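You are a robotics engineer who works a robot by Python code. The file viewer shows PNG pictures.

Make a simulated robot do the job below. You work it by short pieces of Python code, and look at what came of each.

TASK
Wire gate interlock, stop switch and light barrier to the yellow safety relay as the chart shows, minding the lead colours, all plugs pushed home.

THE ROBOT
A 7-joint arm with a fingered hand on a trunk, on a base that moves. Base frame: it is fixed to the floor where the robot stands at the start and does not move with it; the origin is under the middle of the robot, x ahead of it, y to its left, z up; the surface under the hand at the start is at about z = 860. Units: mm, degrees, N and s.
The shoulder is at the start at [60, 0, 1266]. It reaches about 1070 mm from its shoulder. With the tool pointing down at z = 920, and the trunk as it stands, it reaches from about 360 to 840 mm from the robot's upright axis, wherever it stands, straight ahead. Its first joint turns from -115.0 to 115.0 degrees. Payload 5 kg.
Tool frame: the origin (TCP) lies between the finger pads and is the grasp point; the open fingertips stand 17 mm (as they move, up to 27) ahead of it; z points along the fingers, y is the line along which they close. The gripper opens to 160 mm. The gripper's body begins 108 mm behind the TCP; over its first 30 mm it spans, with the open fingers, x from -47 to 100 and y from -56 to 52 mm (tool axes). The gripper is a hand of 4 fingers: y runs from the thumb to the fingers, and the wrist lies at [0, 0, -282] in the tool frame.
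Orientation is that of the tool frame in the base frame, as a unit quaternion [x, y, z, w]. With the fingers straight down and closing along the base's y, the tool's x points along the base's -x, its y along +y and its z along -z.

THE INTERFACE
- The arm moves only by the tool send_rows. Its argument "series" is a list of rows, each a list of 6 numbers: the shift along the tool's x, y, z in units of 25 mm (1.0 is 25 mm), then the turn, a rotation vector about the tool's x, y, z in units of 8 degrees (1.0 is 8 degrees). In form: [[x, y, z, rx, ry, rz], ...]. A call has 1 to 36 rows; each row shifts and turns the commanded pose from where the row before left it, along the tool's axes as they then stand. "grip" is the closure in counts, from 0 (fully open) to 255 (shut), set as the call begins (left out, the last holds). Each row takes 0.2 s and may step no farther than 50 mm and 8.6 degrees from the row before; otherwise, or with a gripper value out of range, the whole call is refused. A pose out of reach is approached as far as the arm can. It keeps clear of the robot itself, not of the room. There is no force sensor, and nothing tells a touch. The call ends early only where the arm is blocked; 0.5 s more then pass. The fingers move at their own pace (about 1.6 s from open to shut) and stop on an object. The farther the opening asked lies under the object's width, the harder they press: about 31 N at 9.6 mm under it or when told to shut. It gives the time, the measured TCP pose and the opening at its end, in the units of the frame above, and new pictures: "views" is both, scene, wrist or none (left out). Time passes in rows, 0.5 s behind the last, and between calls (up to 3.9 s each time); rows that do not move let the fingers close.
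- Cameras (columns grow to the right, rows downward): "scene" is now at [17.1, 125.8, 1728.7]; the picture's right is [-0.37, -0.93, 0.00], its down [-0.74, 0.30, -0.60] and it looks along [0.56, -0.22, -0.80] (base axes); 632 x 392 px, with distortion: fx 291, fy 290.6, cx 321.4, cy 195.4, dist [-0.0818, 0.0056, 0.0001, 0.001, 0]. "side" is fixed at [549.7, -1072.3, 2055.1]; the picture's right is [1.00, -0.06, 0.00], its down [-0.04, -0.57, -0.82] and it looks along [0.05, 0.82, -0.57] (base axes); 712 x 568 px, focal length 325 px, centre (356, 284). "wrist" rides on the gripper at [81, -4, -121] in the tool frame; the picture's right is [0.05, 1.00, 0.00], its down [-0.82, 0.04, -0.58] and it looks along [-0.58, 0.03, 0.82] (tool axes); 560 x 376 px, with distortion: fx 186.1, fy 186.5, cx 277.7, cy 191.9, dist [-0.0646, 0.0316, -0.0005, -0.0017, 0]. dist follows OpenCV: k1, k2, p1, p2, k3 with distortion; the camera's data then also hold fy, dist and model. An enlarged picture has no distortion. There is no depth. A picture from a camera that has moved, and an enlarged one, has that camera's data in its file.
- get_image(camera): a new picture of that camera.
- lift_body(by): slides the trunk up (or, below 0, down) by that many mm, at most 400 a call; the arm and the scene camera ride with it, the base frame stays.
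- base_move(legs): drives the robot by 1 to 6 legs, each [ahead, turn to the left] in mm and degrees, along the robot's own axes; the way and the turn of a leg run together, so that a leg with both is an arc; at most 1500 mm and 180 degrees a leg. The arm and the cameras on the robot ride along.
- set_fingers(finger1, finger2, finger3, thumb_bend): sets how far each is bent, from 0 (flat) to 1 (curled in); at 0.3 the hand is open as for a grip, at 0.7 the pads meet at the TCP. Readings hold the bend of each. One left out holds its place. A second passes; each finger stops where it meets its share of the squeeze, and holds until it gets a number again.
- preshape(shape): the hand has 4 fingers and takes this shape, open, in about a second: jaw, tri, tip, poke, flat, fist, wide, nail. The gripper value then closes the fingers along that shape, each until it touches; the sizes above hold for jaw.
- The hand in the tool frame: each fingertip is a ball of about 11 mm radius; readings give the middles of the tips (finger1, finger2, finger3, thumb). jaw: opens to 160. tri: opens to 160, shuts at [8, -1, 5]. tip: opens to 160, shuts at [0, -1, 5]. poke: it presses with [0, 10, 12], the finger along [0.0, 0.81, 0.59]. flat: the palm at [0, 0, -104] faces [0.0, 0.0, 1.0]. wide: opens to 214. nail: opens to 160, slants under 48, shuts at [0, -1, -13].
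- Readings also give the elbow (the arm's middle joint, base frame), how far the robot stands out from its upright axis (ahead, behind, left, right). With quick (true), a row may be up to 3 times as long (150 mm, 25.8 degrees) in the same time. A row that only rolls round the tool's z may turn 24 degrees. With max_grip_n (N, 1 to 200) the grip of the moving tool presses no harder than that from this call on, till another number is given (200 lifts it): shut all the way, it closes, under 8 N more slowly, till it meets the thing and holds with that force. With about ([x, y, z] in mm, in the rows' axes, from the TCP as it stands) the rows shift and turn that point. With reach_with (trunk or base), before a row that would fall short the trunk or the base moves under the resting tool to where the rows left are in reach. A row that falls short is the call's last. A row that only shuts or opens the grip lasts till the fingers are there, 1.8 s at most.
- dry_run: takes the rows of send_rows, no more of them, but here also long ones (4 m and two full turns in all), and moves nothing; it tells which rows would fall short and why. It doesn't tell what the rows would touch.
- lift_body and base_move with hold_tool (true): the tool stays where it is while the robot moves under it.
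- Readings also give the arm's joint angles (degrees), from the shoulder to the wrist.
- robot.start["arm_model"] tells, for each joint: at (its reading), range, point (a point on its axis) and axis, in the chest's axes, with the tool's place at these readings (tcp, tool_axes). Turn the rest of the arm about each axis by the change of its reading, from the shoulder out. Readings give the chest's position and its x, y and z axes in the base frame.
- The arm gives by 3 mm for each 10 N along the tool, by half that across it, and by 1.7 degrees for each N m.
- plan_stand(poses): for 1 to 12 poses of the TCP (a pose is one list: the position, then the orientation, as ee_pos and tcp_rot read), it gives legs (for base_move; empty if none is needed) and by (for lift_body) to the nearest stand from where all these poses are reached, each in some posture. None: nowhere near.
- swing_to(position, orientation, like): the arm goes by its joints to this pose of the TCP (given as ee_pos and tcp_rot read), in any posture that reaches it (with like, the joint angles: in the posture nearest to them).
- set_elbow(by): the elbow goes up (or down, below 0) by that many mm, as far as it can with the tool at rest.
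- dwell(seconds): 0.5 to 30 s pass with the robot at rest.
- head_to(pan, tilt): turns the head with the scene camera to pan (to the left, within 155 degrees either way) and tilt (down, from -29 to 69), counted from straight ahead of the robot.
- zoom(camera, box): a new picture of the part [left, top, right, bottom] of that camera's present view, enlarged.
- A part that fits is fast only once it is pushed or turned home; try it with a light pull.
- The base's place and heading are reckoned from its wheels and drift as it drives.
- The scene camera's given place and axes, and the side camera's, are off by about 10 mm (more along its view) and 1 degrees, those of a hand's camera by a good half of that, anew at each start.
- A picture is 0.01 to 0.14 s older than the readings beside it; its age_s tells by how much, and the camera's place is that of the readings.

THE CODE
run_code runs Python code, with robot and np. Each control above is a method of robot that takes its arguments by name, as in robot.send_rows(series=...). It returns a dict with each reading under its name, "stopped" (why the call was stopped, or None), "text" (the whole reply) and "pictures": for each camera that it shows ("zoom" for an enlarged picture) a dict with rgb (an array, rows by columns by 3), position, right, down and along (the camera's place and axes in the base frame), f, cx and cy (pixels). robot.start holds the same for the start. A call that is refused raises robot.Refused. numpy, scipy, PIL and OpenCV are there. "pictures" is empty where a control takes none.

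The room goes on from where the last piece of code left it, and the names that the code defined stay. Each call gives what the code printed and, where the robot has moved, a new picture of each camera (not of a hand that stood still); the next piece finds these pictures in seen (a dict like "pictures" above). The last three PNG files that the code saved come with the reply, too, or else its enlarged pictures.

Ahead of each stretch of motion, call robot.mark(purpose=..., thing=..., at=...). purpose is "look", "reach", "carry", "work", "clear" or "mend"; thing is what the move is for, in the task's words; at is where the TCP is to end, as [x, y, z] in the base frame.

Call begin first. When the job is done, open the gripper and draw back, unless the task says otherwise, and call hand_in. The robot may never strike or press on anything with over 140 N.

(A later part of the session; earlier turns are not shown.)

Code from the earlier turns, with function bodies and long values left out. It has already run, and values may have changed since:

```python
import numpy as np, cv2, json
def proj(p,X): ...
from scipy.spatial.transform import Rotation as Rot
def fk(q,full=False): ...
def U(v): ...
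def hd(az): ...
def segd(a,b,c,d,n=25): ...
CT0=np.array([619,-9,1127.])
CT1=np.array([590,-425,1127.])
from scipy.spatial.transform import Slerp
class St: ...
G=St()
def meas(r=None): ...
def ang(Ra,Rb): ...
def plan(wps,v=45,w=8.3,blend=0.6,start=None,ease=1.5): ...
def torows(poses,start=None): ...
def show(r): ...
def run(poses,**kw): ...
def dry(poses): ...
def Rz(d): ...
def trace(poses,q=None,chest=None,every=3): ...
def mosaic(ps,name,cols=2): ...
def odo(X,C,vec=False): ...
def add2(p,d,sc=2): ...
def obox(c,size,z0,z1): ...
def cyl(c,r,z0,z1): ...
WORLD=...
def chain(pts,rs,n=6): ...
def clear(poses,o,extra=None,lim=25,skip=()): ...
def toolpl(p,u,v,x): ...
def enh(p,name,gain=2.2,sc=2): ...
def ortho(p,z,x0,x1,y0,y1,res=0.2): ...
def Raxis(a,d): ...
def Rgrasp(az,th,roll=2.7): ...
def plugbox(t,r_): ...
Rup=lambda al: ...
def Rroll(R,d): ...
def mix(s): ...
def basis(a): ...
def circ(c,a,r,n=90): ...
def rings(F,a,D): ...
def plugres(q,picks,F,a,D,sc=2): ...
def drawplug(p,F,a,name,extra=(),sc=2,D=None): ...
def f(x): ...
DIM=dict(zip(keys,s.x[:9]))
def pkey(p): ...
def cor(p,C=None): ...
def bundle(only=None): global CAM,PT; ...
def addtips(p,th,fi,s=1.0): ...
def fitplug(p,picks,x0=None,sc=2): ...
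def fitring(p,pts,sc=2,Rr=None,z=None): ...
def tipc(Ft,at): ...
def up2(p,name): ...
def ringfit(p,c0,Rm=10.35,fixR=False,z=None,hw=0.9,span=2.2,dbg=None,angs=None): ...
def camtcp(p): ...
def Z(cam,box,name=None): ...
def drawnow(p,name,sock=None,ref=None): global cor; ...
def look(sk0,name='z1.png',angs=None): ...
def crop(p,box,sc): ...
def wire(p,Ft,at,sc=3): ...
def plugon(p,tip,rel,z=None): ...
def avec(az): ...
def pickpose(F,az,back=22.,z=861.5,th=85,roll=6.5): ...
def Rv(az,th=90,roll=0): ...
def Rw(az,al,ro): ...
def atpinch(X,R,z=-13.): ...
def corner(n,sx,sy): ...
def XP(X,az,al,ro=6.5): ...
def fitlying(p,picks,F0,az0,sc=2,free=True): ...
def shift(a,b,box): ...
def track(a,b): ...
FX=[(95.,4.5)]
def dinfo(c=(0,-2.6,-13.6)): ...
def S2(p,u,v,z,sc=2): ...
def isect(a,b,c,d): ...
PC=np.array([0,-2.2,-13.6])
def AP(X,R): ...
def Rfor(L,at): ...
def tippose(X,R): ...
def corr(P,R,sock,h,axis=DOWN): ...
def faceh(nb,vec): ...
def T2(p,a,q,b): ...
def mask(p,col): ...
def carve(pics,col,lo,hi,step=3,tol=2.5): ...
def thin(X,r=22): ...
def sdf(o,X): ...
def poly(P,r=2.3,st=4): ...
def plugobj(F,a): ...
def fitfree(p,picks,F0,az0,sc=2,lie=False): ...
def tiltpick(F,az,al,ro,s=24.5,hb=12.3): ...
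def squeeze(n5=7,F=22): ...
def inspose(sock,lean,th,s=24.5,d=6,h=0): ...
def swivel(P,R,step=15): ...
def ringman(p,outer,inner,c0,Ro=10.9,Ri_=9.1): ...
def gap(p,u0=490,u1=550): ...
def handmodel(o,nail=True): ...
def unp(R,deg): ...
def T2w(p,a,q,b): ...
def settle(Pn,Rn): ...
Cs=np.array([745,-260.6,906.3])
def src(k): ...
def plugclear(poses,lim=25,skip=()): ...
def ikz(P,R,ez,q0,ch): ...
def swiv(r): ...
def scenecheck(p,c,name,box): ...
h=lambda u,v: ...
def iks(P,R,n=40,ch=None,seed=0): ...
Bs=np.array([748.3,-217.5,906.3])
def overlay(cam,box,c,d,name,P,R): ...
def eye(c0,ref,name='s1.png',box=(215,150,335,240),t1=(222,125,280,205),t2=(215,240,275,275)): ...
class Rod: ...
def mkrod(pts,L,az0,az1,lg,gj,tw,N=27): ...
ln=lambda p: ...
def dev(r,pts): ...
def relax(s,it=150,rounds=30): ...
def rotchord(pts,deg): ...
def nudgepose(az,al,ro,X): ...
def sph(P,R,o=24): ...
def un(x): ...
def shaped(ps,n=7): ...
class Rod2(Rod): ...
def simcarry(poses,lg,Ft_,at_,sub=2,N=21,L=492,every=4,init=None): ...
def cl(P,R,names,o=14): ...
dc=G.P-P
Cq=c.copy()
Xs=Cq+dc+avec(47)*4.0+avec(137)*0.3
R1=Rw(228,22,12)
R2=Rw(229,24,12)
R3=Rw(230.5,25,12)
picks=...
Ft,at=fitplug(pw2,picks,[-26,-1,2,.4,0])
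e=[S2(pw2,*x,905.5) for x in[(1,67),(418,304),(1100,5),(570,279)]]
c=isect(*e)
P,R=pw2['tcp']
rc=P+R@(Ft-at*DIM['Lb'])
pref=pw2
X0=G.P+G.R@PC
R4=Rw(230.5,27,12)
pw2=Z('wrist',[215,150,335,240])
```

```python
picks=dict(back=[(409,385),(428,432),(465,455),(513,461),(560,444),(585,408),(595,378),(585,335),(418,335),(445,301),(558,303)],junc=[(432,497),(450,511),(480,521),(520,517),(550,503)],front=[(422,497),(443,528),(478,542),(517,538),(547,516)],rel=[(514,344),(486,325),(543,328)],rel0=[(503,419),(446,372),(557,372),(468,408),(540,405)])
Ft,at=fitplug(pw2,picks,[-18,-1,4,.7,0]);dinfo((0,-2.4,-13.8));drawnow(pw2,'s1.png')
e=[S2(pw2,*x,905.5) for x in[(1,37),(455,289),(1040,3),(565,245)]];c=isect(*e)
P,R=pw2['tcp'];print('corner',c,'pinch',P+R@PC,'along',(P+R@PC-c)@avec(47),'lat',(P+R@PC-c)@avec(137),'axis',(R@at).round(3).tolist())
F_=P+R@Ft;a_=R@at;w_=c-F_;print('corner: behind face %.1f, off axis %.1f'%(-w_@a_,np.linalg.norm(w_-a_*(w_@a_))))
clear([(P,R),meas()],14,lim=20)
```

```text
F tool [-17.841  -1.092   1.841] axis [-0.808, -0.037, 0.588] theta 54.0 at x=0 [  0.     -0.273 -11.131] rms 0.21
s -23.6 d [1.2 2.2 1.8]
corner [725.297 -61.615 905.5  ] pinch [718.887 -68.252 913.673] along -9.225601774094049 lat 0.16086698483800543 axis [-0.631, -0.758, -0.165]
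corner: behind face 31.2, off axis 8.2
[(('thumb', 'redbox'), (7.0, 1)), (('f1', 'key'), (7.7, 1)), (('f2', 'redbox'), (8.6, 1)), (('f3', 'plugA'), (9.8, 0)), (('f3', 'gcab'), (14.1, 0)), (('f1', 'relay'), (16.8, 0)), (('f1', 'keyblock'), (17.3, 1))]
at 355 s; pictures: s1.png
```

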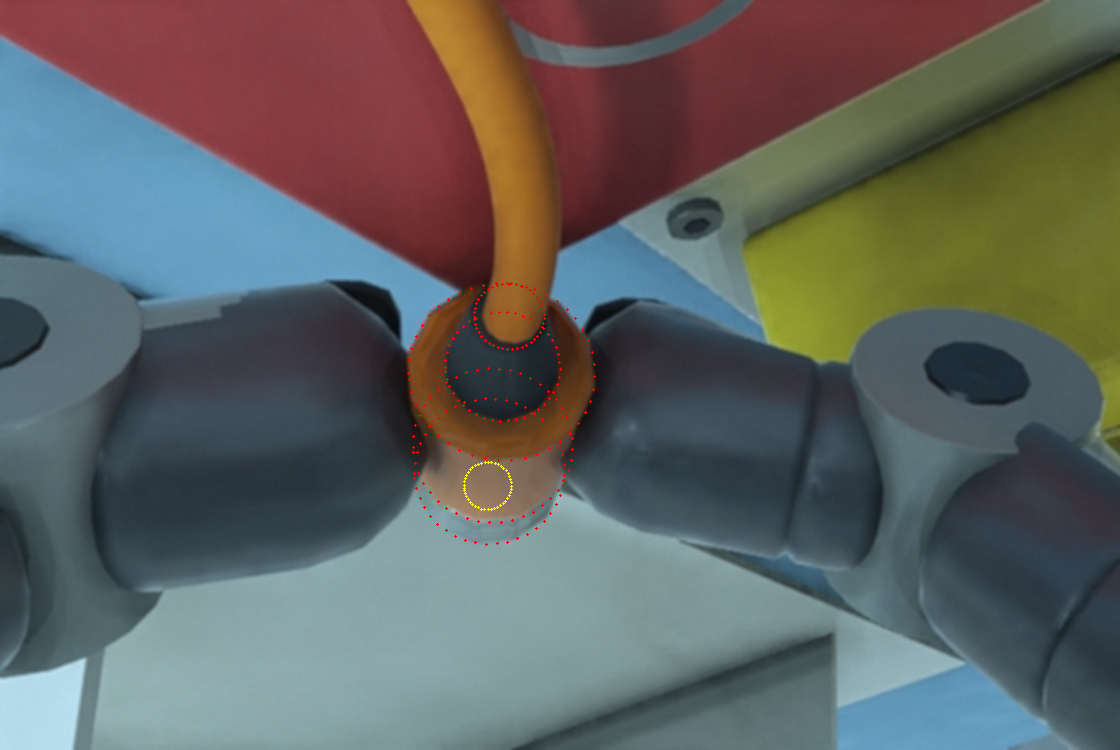

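```python
pref=pw2
r=run([(G.P,G.R)]*2,grip=255,max_grip_n=22)
pw2=Z('wrist',[215,150,335,240]);up2(pw2,'s1.png');print(pw2['tcp'][0]);print(shift(pref,pw2,(222,150,285,215)),shift(pref,pw2,(212,235,285,275)))
FX[0]=(95,4.5)
for a in(-66,-70,-74,-78,-82):
    R_=Rfor(hd(a),at);print(a,end=' ');clear([tippose(Cs+[0,0,h_],R_) for h_ in(-10,20,50,80,110)],14,lim=28)
```

```text
t 356.3 stopped None P [720.8 -75.  902. ] err [-0.986  1.159 -0.975] rot err [0.04, -0.09, -0.07] w 9.0 bend [0.22, 0.73, 0.23, 0.58] 
 tips [[30.2, 100.4, 2.5], [-0.1, 13.7, -12.3], [-30.6, 99.2, 2.2], [0.1, -17.9, -14.6]] q [-10.7, 46.6, -4.6, 113.6, -50.3, 45.7, 71.8] elb [589.1, 53.0, 1502.2] chest [225.9, -0.8, 1266.1]
[718.516 -75.931 901.954]
(1.5, -0.5, 0.97) (1.5, 3.0, 0.92)
-66 [(('f3', 'relay'), (4.4, 0)), (('thumb', 'relay'), (11.7, 0)), (('f2', 'relay'), (12.7, 0)), (('block', 'estop'), (18.9, 0)), (('f2', 'plugB'), (20.5, 0)), (('thumb', 'pcab'), (26.4, 3)), (('palm', 'gcab'), (26.6, 0)), (('f3', 'table'), (26.9, 0)), (('f2', 'pcab'), (27.5, 1))]
-70 [(('f3', 'relay'), (6.6, 0)), (('thumb', 'relay'), (11.7, 0)), (('f2', 'relay'), (12.7, 0)), (('block', 'estop'), (18.5, 0)), (('f2', 'plugB'), (21.1, 0)), (('palm', 'gcab'), (21.7, 0)), (('thumb', 'pcab'), (23.5, 3)), (('f3', 'table'), (26.9, 0))]
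-74 [(('f3', 'relay'), (8.3, 0)), (('thumb', 'relay'), (11.7, 0)), (('f2', 'relay'), (12.7, 0)), (('palm', 'gcab'), (17.3, 0)), (('block', 'estop'), (19.3, 0)), (('thumb', 'pcab'), (20.1, 3)), (('f2', 'plugB'), (21.6, 0)), (('palm', 'pcab'), (22.3, 1)), (('block', 'gcab'), (26.2, 0)), (('f3', 'table'), (26.9, 0))]
-78 [(('f3', 'relay'), (9.6, 0)), (('thumb', 'relay'), (11.7, 0)), (('f2', 'relay'), (12.7, 0)), (('palm', 'gcab'), (13.2, 0)), (('palm', 'pcab'), (15.8, 1)), (('block', 'gcab'), (16.0, 0)), (('thumb', 'pcab'), (17.0, 3)), (('block', 'estop'), (19.6, 0)), (('f2', 'plugB'), (22.3, 0)), (('block', 'plugG'), (24.0, 0)), (('wrist', 'pcab'), (24.9, 0)), (('f3', 'table'), (26.9, 0)), (('thumb', 'plugB'), (27.9, 0))]
-82 [(('block', 'gcab'), (6.9, 0)), (('f3', 'relay'), (9.3, 0)), (('palm', 'gcab'), (9.6, 0)), (('palm', 'pcab'), (9.6, 1)), (('thumb', 'relay'), (11.7, 0)), (('f2', 'relay'), (12.7, 0)), (('thumb', 'pcab'), (14.1, 3)), (('wrist', 'pcab'), (15.1, 0)), (('block', 'estop'), (19.5, 0)), (('block', 'plugG'), (19.6, 0)), (('wrist', 'gcab'), (22.9, 0)), (('f2', 'plugB'), (23.0, 0)), (('f3', 'table'), (26.9, 0)), (('thumb', 'plugB'), (27.0, 0))]
at 356 s; pictures: scene, wrist, side, s1.png
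```

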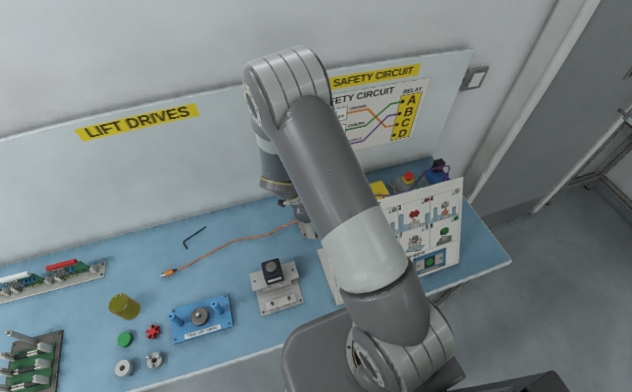

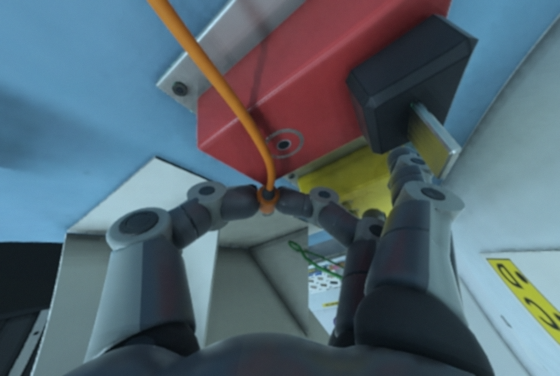

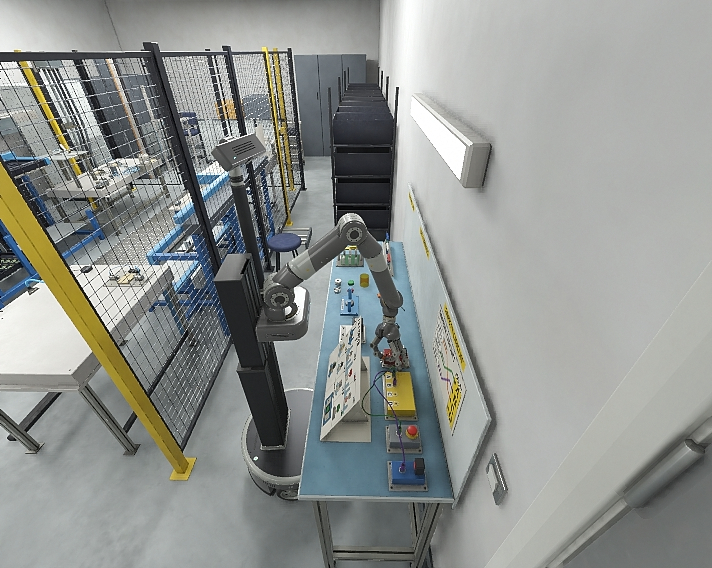

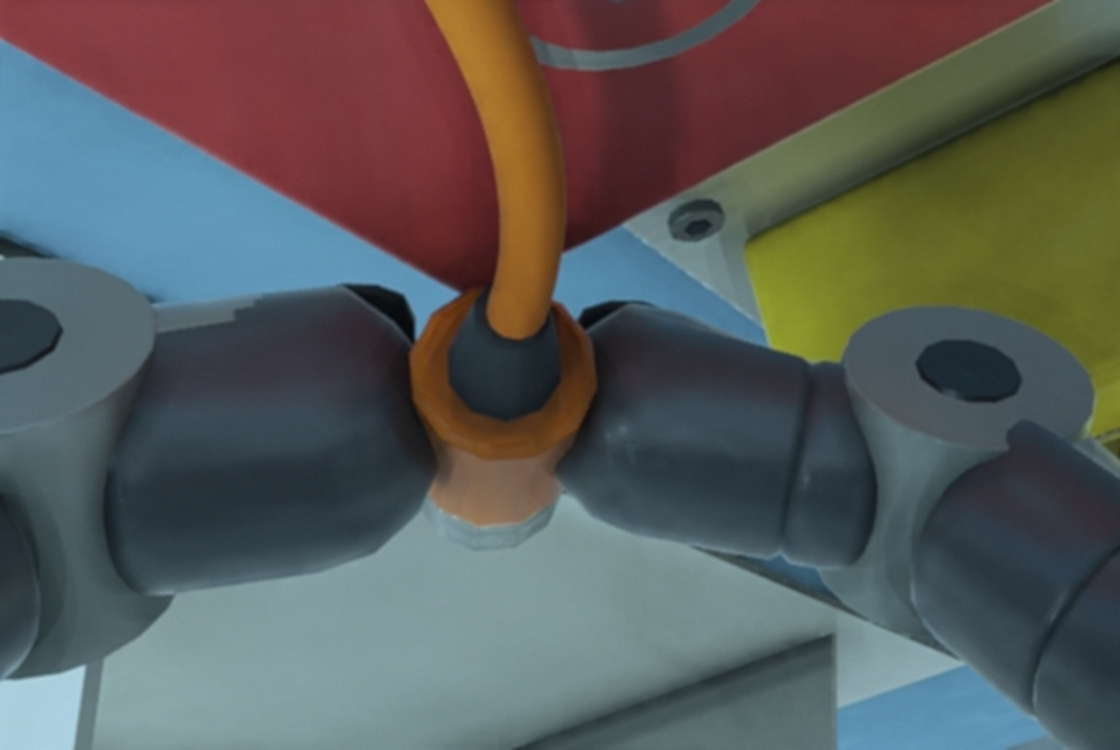

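```python
picks=dict(back=[(412,383),(431,430),(467,454),(515,460),(562,443),(587,407),(597,377),(587,334),(421,334),(448,301),(560,303)],junc=[(435,503),(452,517),(482,526),(522,522),(552,507)],front=[(425,503),(446,535),(480,549),(519,545),(549,522)],rel=[(519,339),(490,320),(548,323)],rel0=[(506,418),(449,371),(560,371),(471,407),(543,404)])
Ft,at=fitplug(pw2,picks,[-18,-1,4,.7,0]);dinfo((0,-2.1,-13.5));drawnow(pw2,'s1.png')
P,R=pw2['tcp'];e=[S2(pw2,*x,905.5) for x in[(1,40),(460,291),(1050,3),(568,248)]];c=isect(*e)
F_=P+R@Ft;a_=R@at;w_=c-F_;print('corner: behind face %.1f, off axis %.1f'%(-w_@a_,np.linalg.norm(w_-a_*(w_@a_))))
FX[0]=(99,2.5)
Ri=Rfor(hd(-73),at);sl=Slerp([0,1],Rot.from_matrix([G.R,Ri]));print(ang(G.R,Ri))
W24=[(G.P+[0,0,50.],G.R),AP([755,-92,1018],sl(.25).as_matrix()),AP([780,-175,1058],sl(.6).as_matrix()),AP([770,-255,1045],sl(.95).as_matrix()),tippose(Cs+[8,-3,65],Ri),tippose(Cs+[3,0,34],Ri),tippose(Cs+[2,1.5,13],Ri)]
p24=plan(W24,v=27,w=8.3,blend=0.7,ease=1.7);print(len(p24));clear(p24,14,lim=24);plugclear(p24[1:]);q=trace(p24,every=3);dry(p24)
```

```text
F tool [-18.415  -0.896   1.376] axis [-0.822, -0.038, 0.568] theta 55.4 at x=0 [  0.     -0.043 -11.34 ] rms 0.23
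s -23.5 d [0.9 2.1 1.5]
corner: behind face 31.7, off axis 7.9
101.25119607779394
19
[(('thumb', 'redbox'), (8.7, 0)), (('f3', 'plugA'), (11.0, 0)), (('f1', 'key'), (12.7, 0)), (('f3', 'gcab'), (14.6, 0)), (('f2', 'redbox'), (14.7, 0)), (('f3', 'relay'), (19.0, 18)), (('f1', 'relay'), (19.3, 0)), (('f2', 'plugB'), (22.7, 18)), (('f1', 'keyblock'), (23.7, 0))]
plug [('relay', (14.0, 17))]
0 [722. -76. 910.] [-11.  46.  -5. 114. -50.  47.  71.] e0.0 elb [ 585.   53. 1509.] card 141
3 [738. -85. 977.] [ -6.  34.  -5. 117. -38.  44.  48.] e0.0 elb [ 534.   19. 1565.] card 133
6 [ 764. -116. 1016.] [  8.  29.  -7. 113.  -5.  44.  -7.] e0.0 elb [ 506.  -37. 1585.] card 152
9 [ 779. -166. 1041.] [ 20.  36. -10. 100.   9.  68. -55.] e0.0 elb [ 525.  -97. 1557.] card 173
12 [ 775. -216. 1040.] [ 30.  51. -11.  81.   4. 101. -89.] e0.0 elb [ 561. -171. 1481.] card 181
15 [ 754. -252.  999.] [  37.   68.  -11.   62.   -8.  126. -114.] e0.0 elb [ 578. -232. 1378.] card 184
18 [ 745. -250.  945.] [  38.   73.  -11.   60.   -6.  123. -115.] e0.0 elb [ 583. -240. 1341.] card 151
19 every row is in reach
fingertips at the last pose, as now bent (base frame): [[836.0, -209.0, 970.0], [760.0, -256.0, 950.0], [844.0, -241.0, 920.0], [729.0, -266.0, 951.0]]
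at 356 s; pictures: scene, wrist, side, s1.png
```

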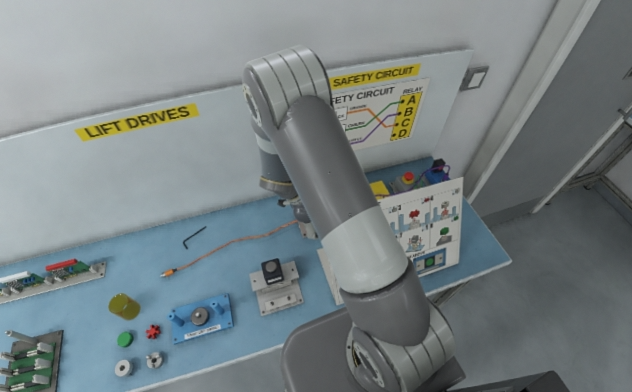

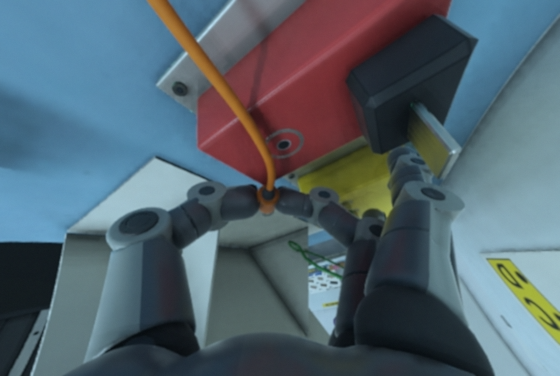

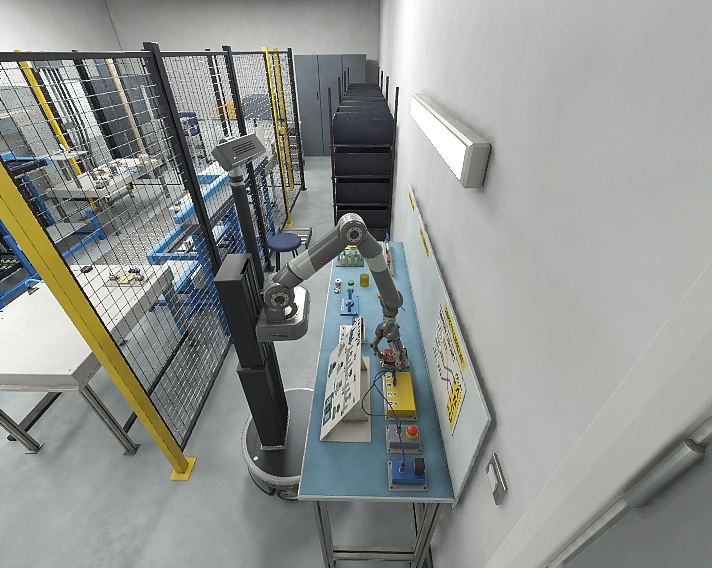

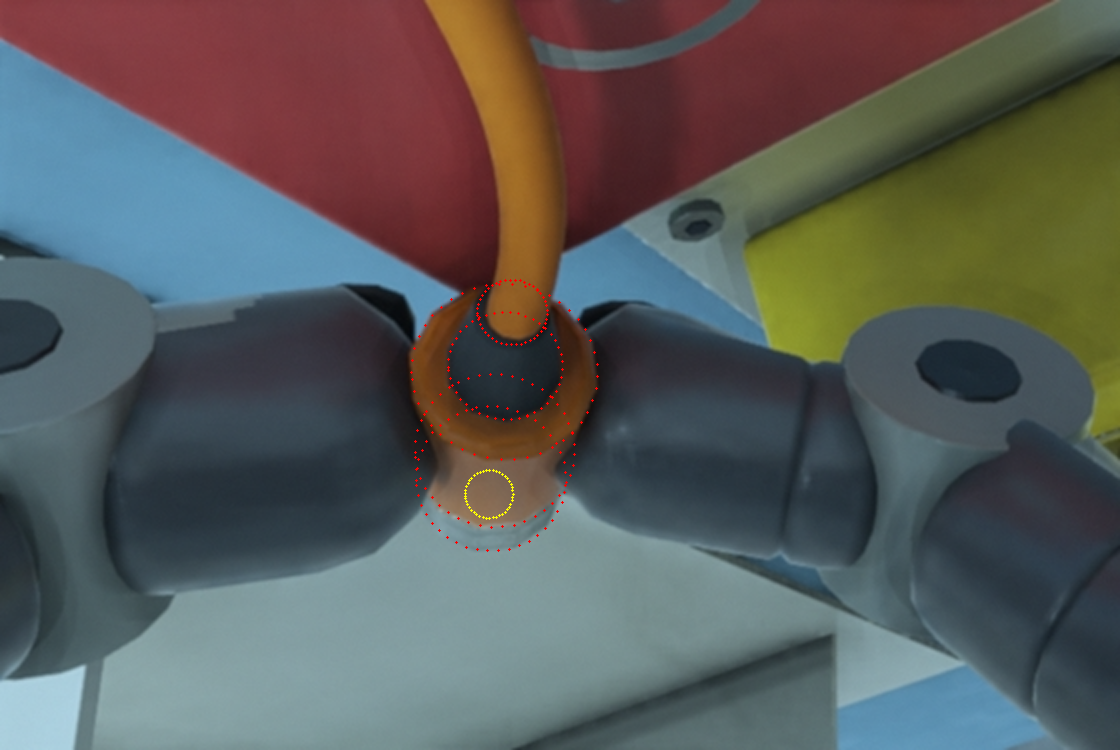

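```python
W24=[(G.P+[0,0,50.],G.R),AP([755,-92,1018],sl(.25).as_matrix()),AP([782,-175,1055],sl(.6).as_matrix()),AP([778,-255,1042],sl(.95).as_matrix()),tippose(Cs+[13,-3,60],Ri)]
p24=plan(W24,v=27,w=8.3,blend=0.7,ease=1.7);print(len(p24));clear(p24[2:],14,lim=24);plugclear(p24[1:])
robot.mark(purpose='carry',thing='orange plug to relay socket C',at=[float(a) for a in tippose(Cs-[0,0,9.4],Ri)[0]])
pref=pw2
r=run(p24);swiv(r)
q=np.array(r['joint angles']);pts=fk(q,True)[2]+np.array(r['chest position']);dcard=segd(pts[4],pts[5],CT0,CT1)
pw2=Z('wrist',[215,150,335,240]);up2(pw2,'s1.png');print(pw2['tcp'][0]);print(shift(pref,pw2,(212,170,290,228)),shift(pref,pw2,(215,235,280,275)))
pd=Z('side',[355,330,445,450],'s2.png')
```

```text
17
[]
plug []
t 360.2 stopped None P [ 753.7 -255.3  989.8] err [-2.386 -0.838 -1.833] rot err [-0.08, 0.2, -0.24] w 7.8 bend [0.27, 0.73, 0.27, 0.58] 
 tips [[30.2, 95.2, 4.5], [-0.4, 12.5, -12.0], [-29.8, 93.5, 5.7], [0.1, -17.9, -14.6]] q [59.6, 74.2, 34.1, 59.6, -37.8, 117.4, -89.2] elb [499.3, -318.7, 1339.1] chest [225.8, -0.9, 1265.5]
elbow [499.3, -318.7, 1339.1] forearm axis-card 141 (radius 45)
[ 751.795 -256.568  988.035]
(-0.75, -9.0, 0.73) (-4.0, -8.5, 0.75)
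at 360 s; pictures: scene, wrist, side, s1.png, s2.png
```

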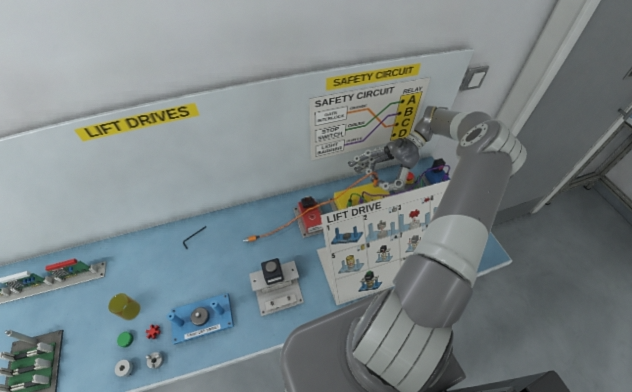

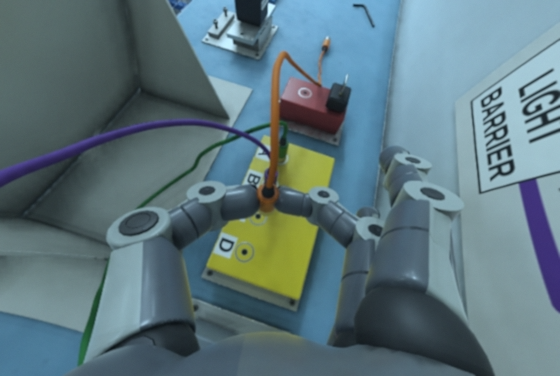

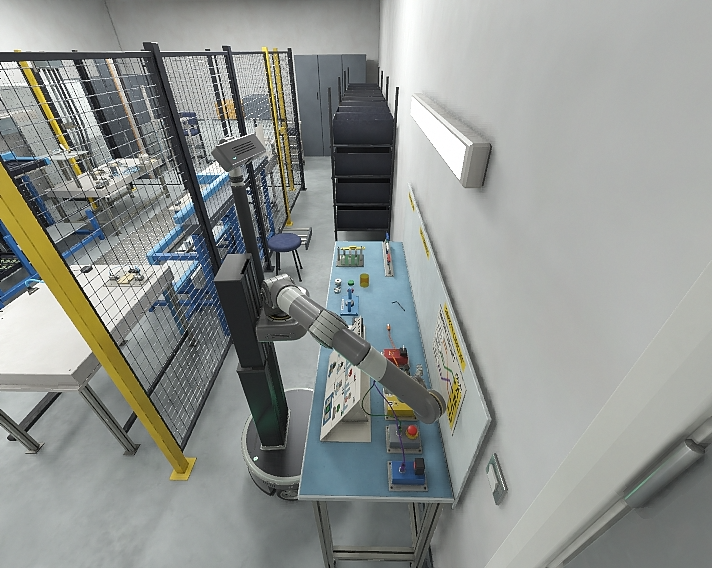

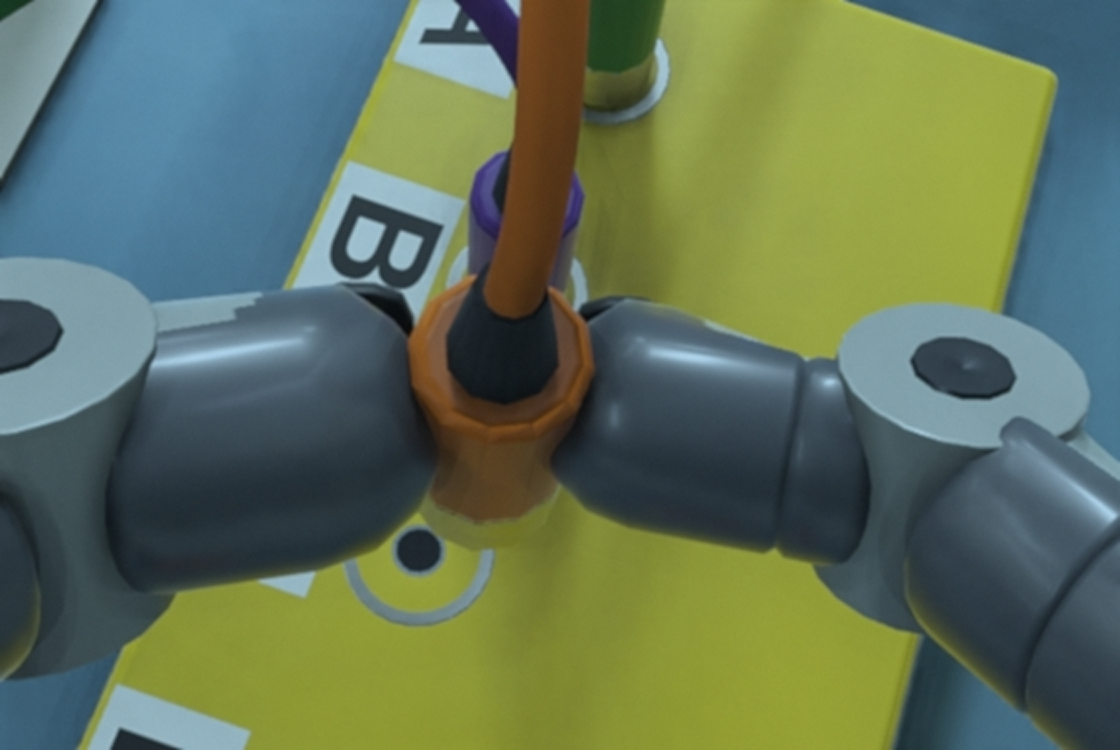

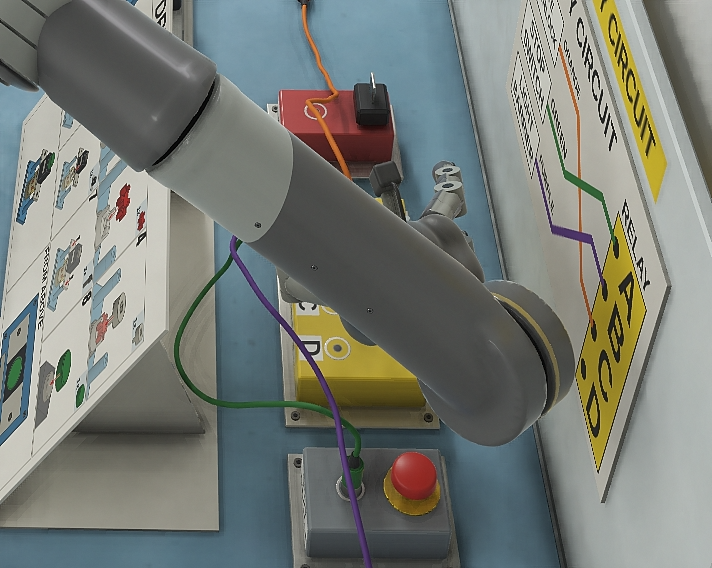

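```python
picks=dict(back=[(409,362),(425,408),(447,429),(490,443),(535,436),(572,413),(594,372),(587,322),(418,322),(445,292),(560,295)],junc=[(432,502),(448,514),(478,522),(515,519),(548,502)],front=[(424,503),(446,537),(480,550),(516,546),(548,522)],rel=[(514,319),(485,300),(545,300)],rel0=[(501,403),(446,352),(558,354),(465,390),(540,388)])
Ft,at=fitplug(pw2,picks,[-18,-1,4,.6,0]);dinfo((0,-2.7,-13.3))
P,R=pw2['tcp'];cg,*i_=ringfit(pw2,Cs,Rm=10.0,fixR=False,angs=np.arange(190,350,4));print('C',cg,i_)
print('hole',S2(pw2,419,550,906.3))
pw3=Z('wrist',[215,220,295,280]);print('D',ringfit(pw3,Cs+(Cs-Bs),Rm=10.0,fixR=True))
print('pin centre - socket',P+R@tipc(Ft,at)-cg,'axis',(R@at).round(3).tolist());drawnow(pw2,'s1.png',cg)
ps=Z('scene',[355,165,400,200],'s2.png')
```

```text
F tool [-18.73   -1.176   1.493] axis [-0.846, -0.039, 0.531] theta 57.9 at x=0 [  0.     -0.321 -10.265] rms 0.22
s -23.7 d [1.3 2.4 2.2]
C [ 743.392 -260.97   906.3  ] [10.039, 36, 0.044]
hole [ 743.459 -260.862  906.3  ]
D (array([ 740.487, -304.729,  907.257]), 10.0, 90, 0.047)
pin centre - socket [10.032 -5.189 58.668] axis [0.006, -0.043, -0.999]
at 360 s; pictures: s1.png, s2.png
```

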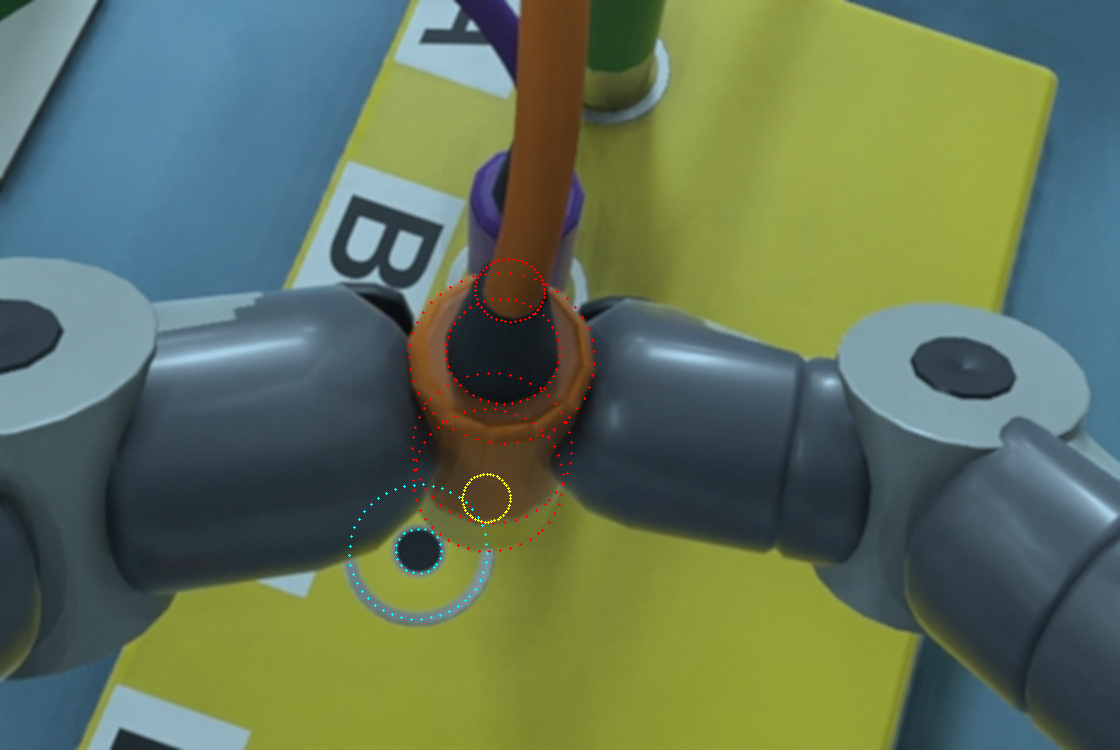

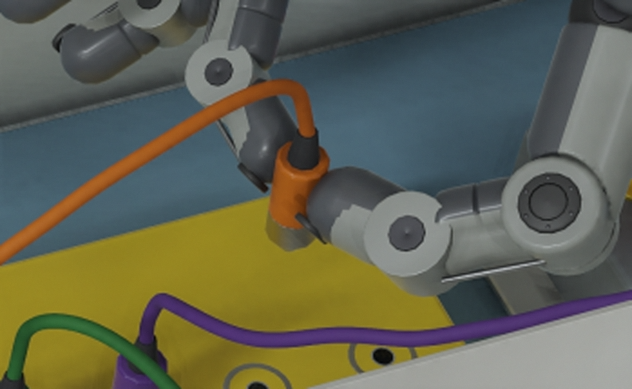

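```python
FX[0]=(94,5)
Pq,Rq_=corr(P,R,cg,10.5);dc=G.P-P
clear([(Pq-dc-[0,0,z],Rq_) for z in(0,20)],14,lim=22)
pp=plan([(Pq+[2.5,-1,22],Rq_),(Pq,Rq_)],v=13,w=3,blend=0.5,ease=1.3);print(len(pp))
pref=pw2;r=run(pp);swiv(r)
pw2=Z('wrist',[215,150,335,240]);up2(pw2,'s1.png');print(pw2['tcp'][0]);print(shift(pref,pw2,(212,160,290,220)),shift(pref,pw2,(218,235,278,272)))
ps=Z('scene',[362,182,384,204],'s2.png')
pd=Z('side',[365,335,435,445],'s3.png')
```

```text
[(('f3', 'relay'), (5.1, 1)), (('palm', 'gcab'), (11.4, 1)), (('block', 'estop'), (12.0, 1)), (('thumb', 'relay'), (12.4, 1)), (('f2', 'relay'), (14.1, 1)), (('palm', 'pcab'), (21.3, 0))]
5
t 361.5 stopped None P [ 746.3 -251.   945. ] err [ 0.11  -0.717 -1.463] rot err [0.05, 0.03, -0.25] w 7.8 bend [0.27, 0.73, 0.27, 0.58] 
 tips [[30.2, 95.2, 4.5], [-0.4, 12.5, -12.0], [-29.8, 93.5, 5.7], [0.1, -17.9, -14.6]] q [59.3, 79.5, 33.1, 57.1, -37.8, 116.9, -91.4] elb [501.0, -321.6, 1304.5] chest [226.1, -1.1, 1265.5]
elbow [501.0, -321.6, 1304.5] forearm axis-card 103 (radius 45)
[ 744.842 -253.076  943.881]
(-0.25, 0.25, 0.98) (1.75, -1.25, 0.87)
at 361 s; pictures: scene, wrist, side, s1.png, s2.png, s3.png
```

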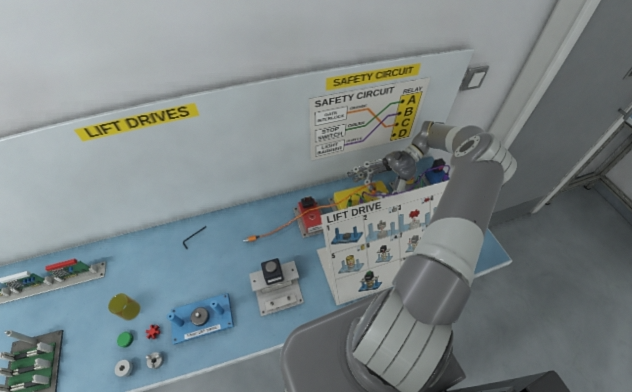

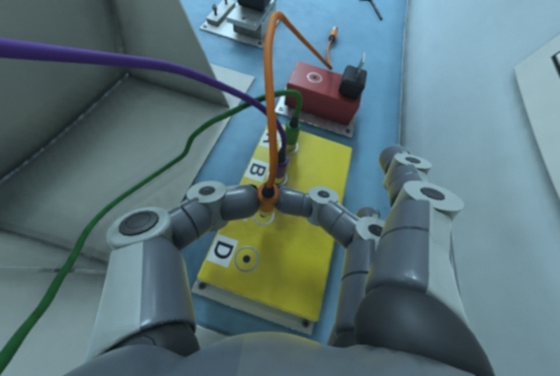

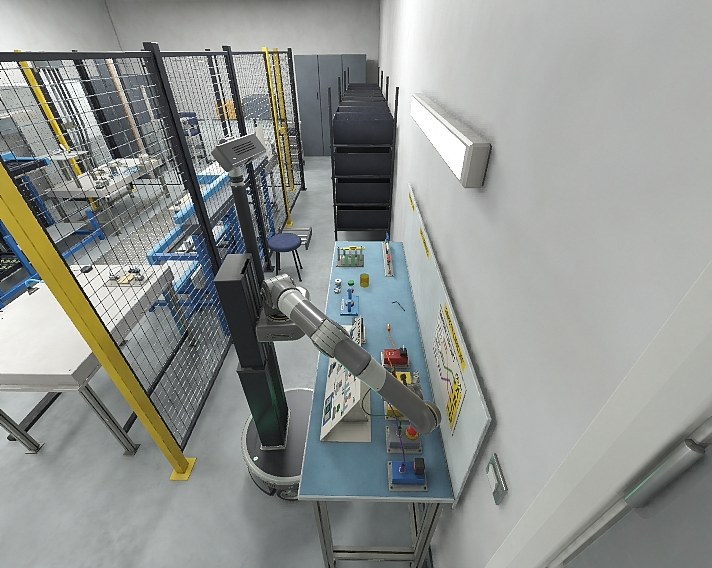

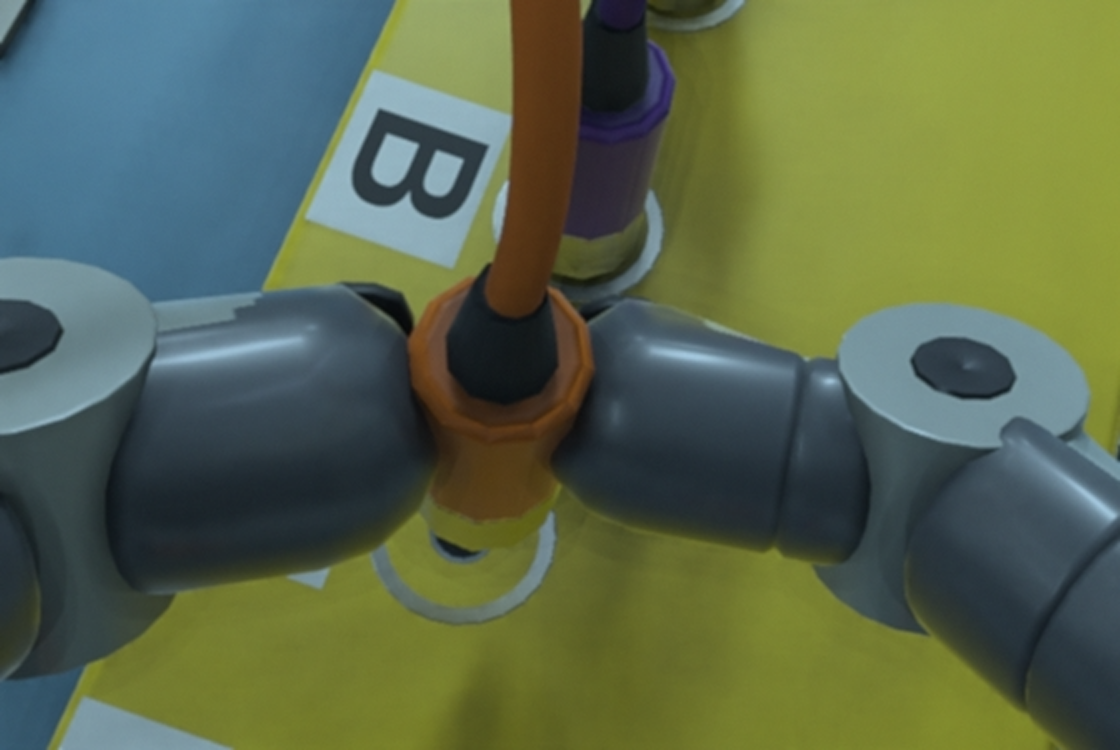

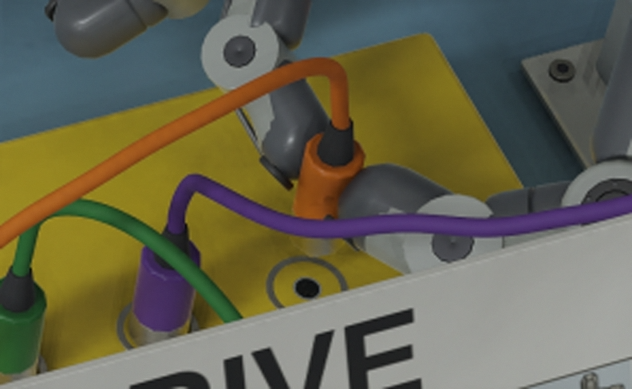

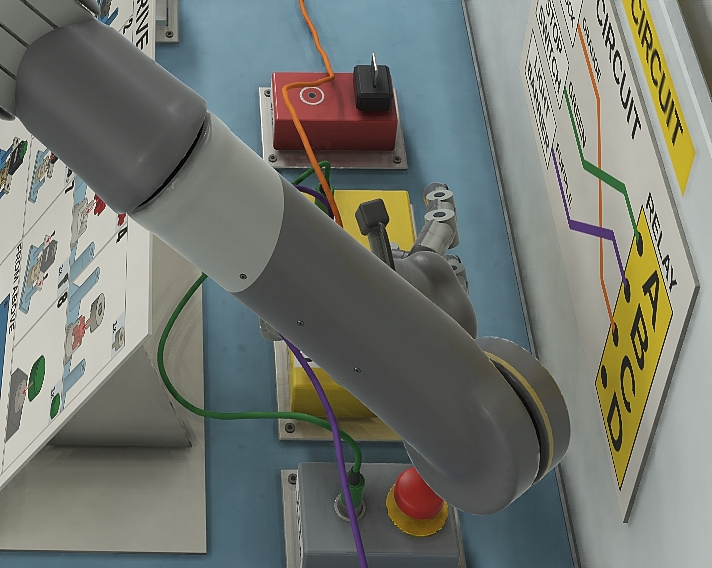

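```python
P,R=pw2['tcp'];cg,*i_=ringfit(pw2,[743.4,-261,906.3],Rm=10.0,fixR=True,angs=np.arange(200,380,4));print('C',cg,i_)
cg2,*i_=ringfit(pw2,[743.4,-261,906.3],Rm=10.0,fixR=False,angs=np.arange(200,380,4));print('C',cg2,i_)
pw3=Z('wrist',[215,220,295,280]);print('D',ringfit(pw3,Cs+(Cs-Bs),Rm=10.0,fixR=True))
print('pin centre - socket',P+R@tipc(Ft,at)-cg,'axis',(R@at).round(3).tolist());drawnow(pw2,'s1.png',cg)
ps=Z('scene',[364,186,382,204]);print(proj(cor(ps),cg[None]));up2(ps,'s3.png')
ps=scenecheck(pw2,cg,'s2.png',[364,186,382,204])
```

```text
C [ 744.126 -261.896  905.837] [10.0, 43, 0.042]
C [ 744.151 -262.037  906.3  ] [9.961, 43, 0.043]
D (array([ 741.184, -305.739,  907.018]), 10.0, 90, 0.045)
pin centre - socket [ 2.315  0.265 14.57 ] axis [0.005, 0.001, -1.0]
[[312.653 258.6  ]]
hole seen [309 262] [-3.653  3.4  ]
at 361 s; pictures: s1.png, s3.png, s2.png
```

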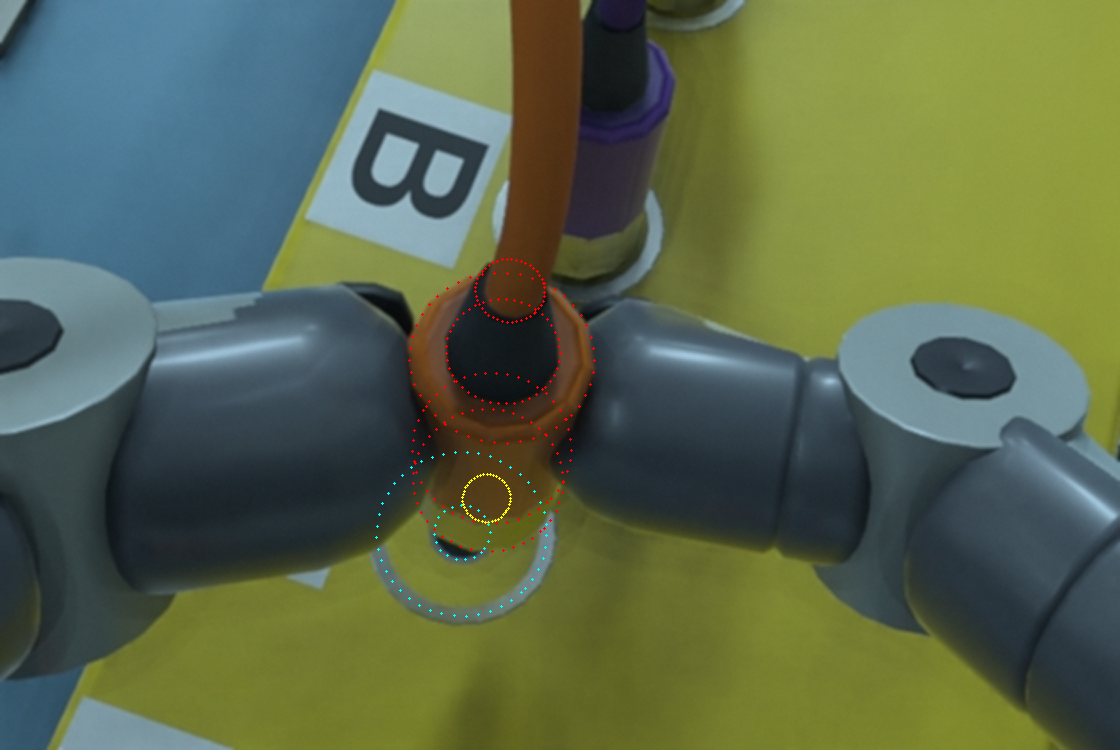

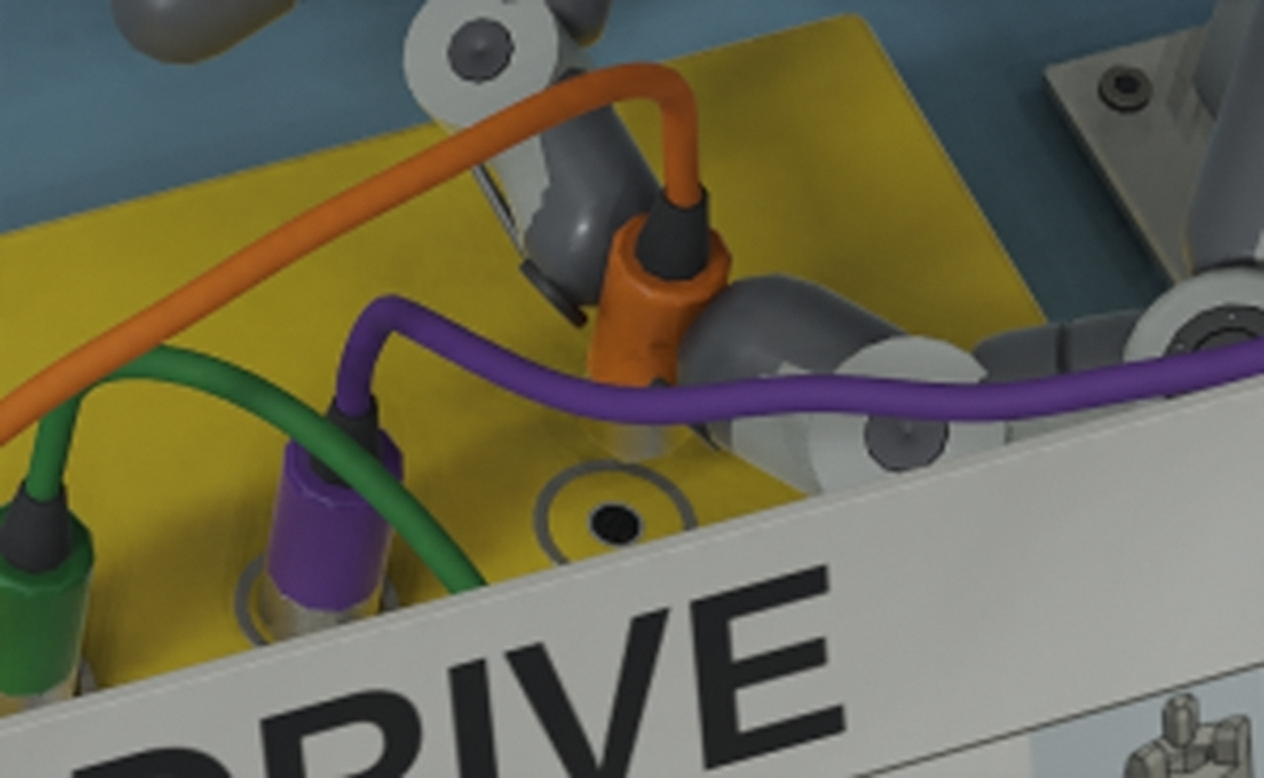

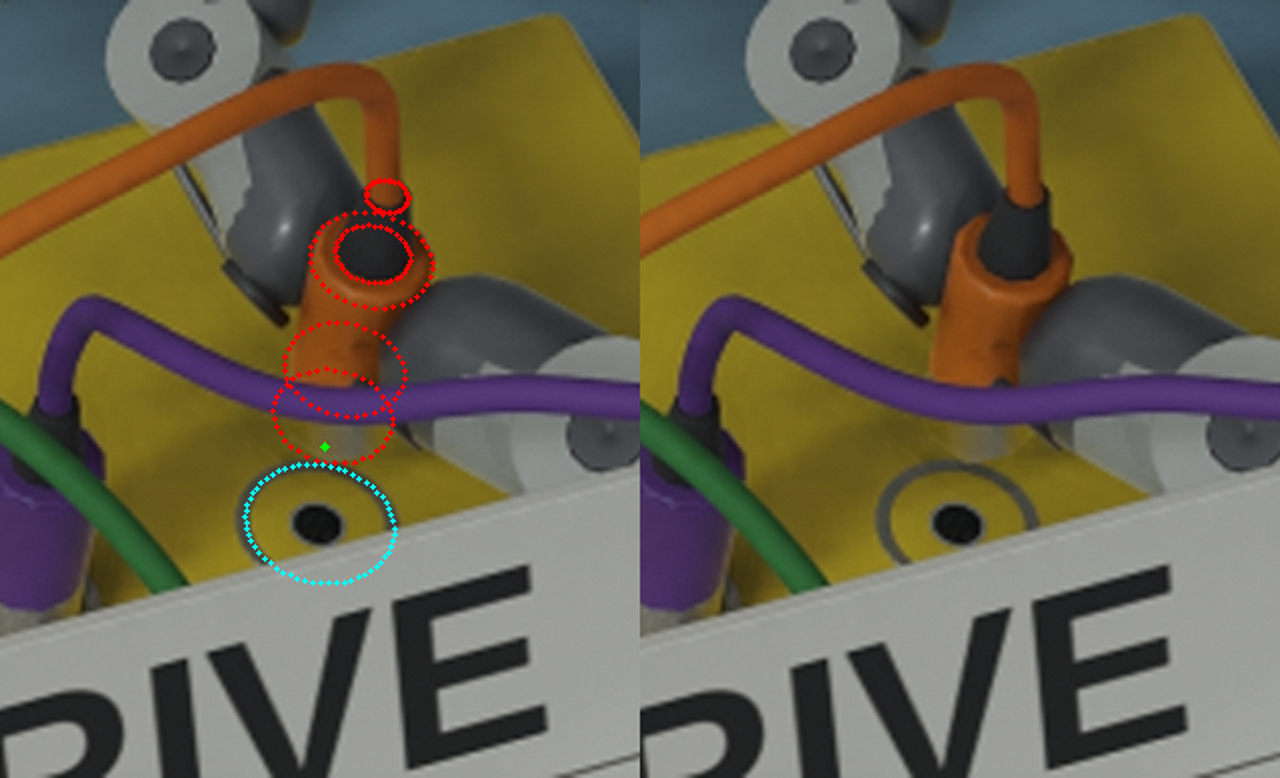

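```python
pf=Z('wrist',[270,120,390,330]);up2(pf,'s2.png')
cg=(cg+cg2)/2;cg[2]=906.1
Pq,Rq_=corr(P,R,cg+[0,0.3,0],3.0);dc=G.P-P;print(Pq-G.P)
f3=np.array(G.last['fingertips'][2]);print('f3 at the end',Pq-dc-[0,0,12.4]+Rq_@f3)
print([S2(pw2,*x,906.3).round(1).tolist() for x in[(1119,450),(268,285),(395,5)]],WORLD['relay'][1:3])
pref=pw2
r=run([(Pq+[0.3,0,4.0],Rq_),(Pq,Rq_)])
pw4,cg,off=eye(cg,pref,t1=(212,160,290,220),t2=(218,235,278,272))
ps=scenecheck(pw4,cg,'s3.png',[364,186,382,204])
```

```text
[-2.193 -0.008 -8.716]
f3 at the end [ 837.111 -241.742  898.047]
[[820.5, -229.4, 906.3], [712.4, -238.1, 906.3], [715.2, -193.4, 906.3]] (array([ 765.543, -239.817,  882.282]), array([55.   , 93.5  , 22.782]))
t 362.1 stopped None P [ 743.9 -251.   936.8] err [-0.097 -0.71  -0.947] rot err [0.25, 0.11, -0.17] w 7.8 bend [0.27, 0.73, 0.27, 0.58] 
 tips [[30.2, 95.2, 4.5], [-0.4, 12.5, -12.0], [-29.8, 93.5, 5.7], [0.1, -17.9, -14.6]] q [59.0, 80.6, 32.7, 56.2, -38.1, 117.3, -91.8] elb [505.3, -320.8, 1296.3] chest [226.0, -1.1, 1265.5]
plug shift px (0.0, 0.25, 0.99) (-1.0, -0.75, 0.83) sock [ 744.185 -260.51   905.141] [10.0, 46, 0.051] pin centre off [-0.3, 0.31, 5.4] face h 12.2 cam-cmd [-1.5 -1.4 -3.7]
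hole seen [305 262] [-2.443  0.833]
at 362 s; pictures: scene, wrist, side, s2.png, s1.png, s3.png
```

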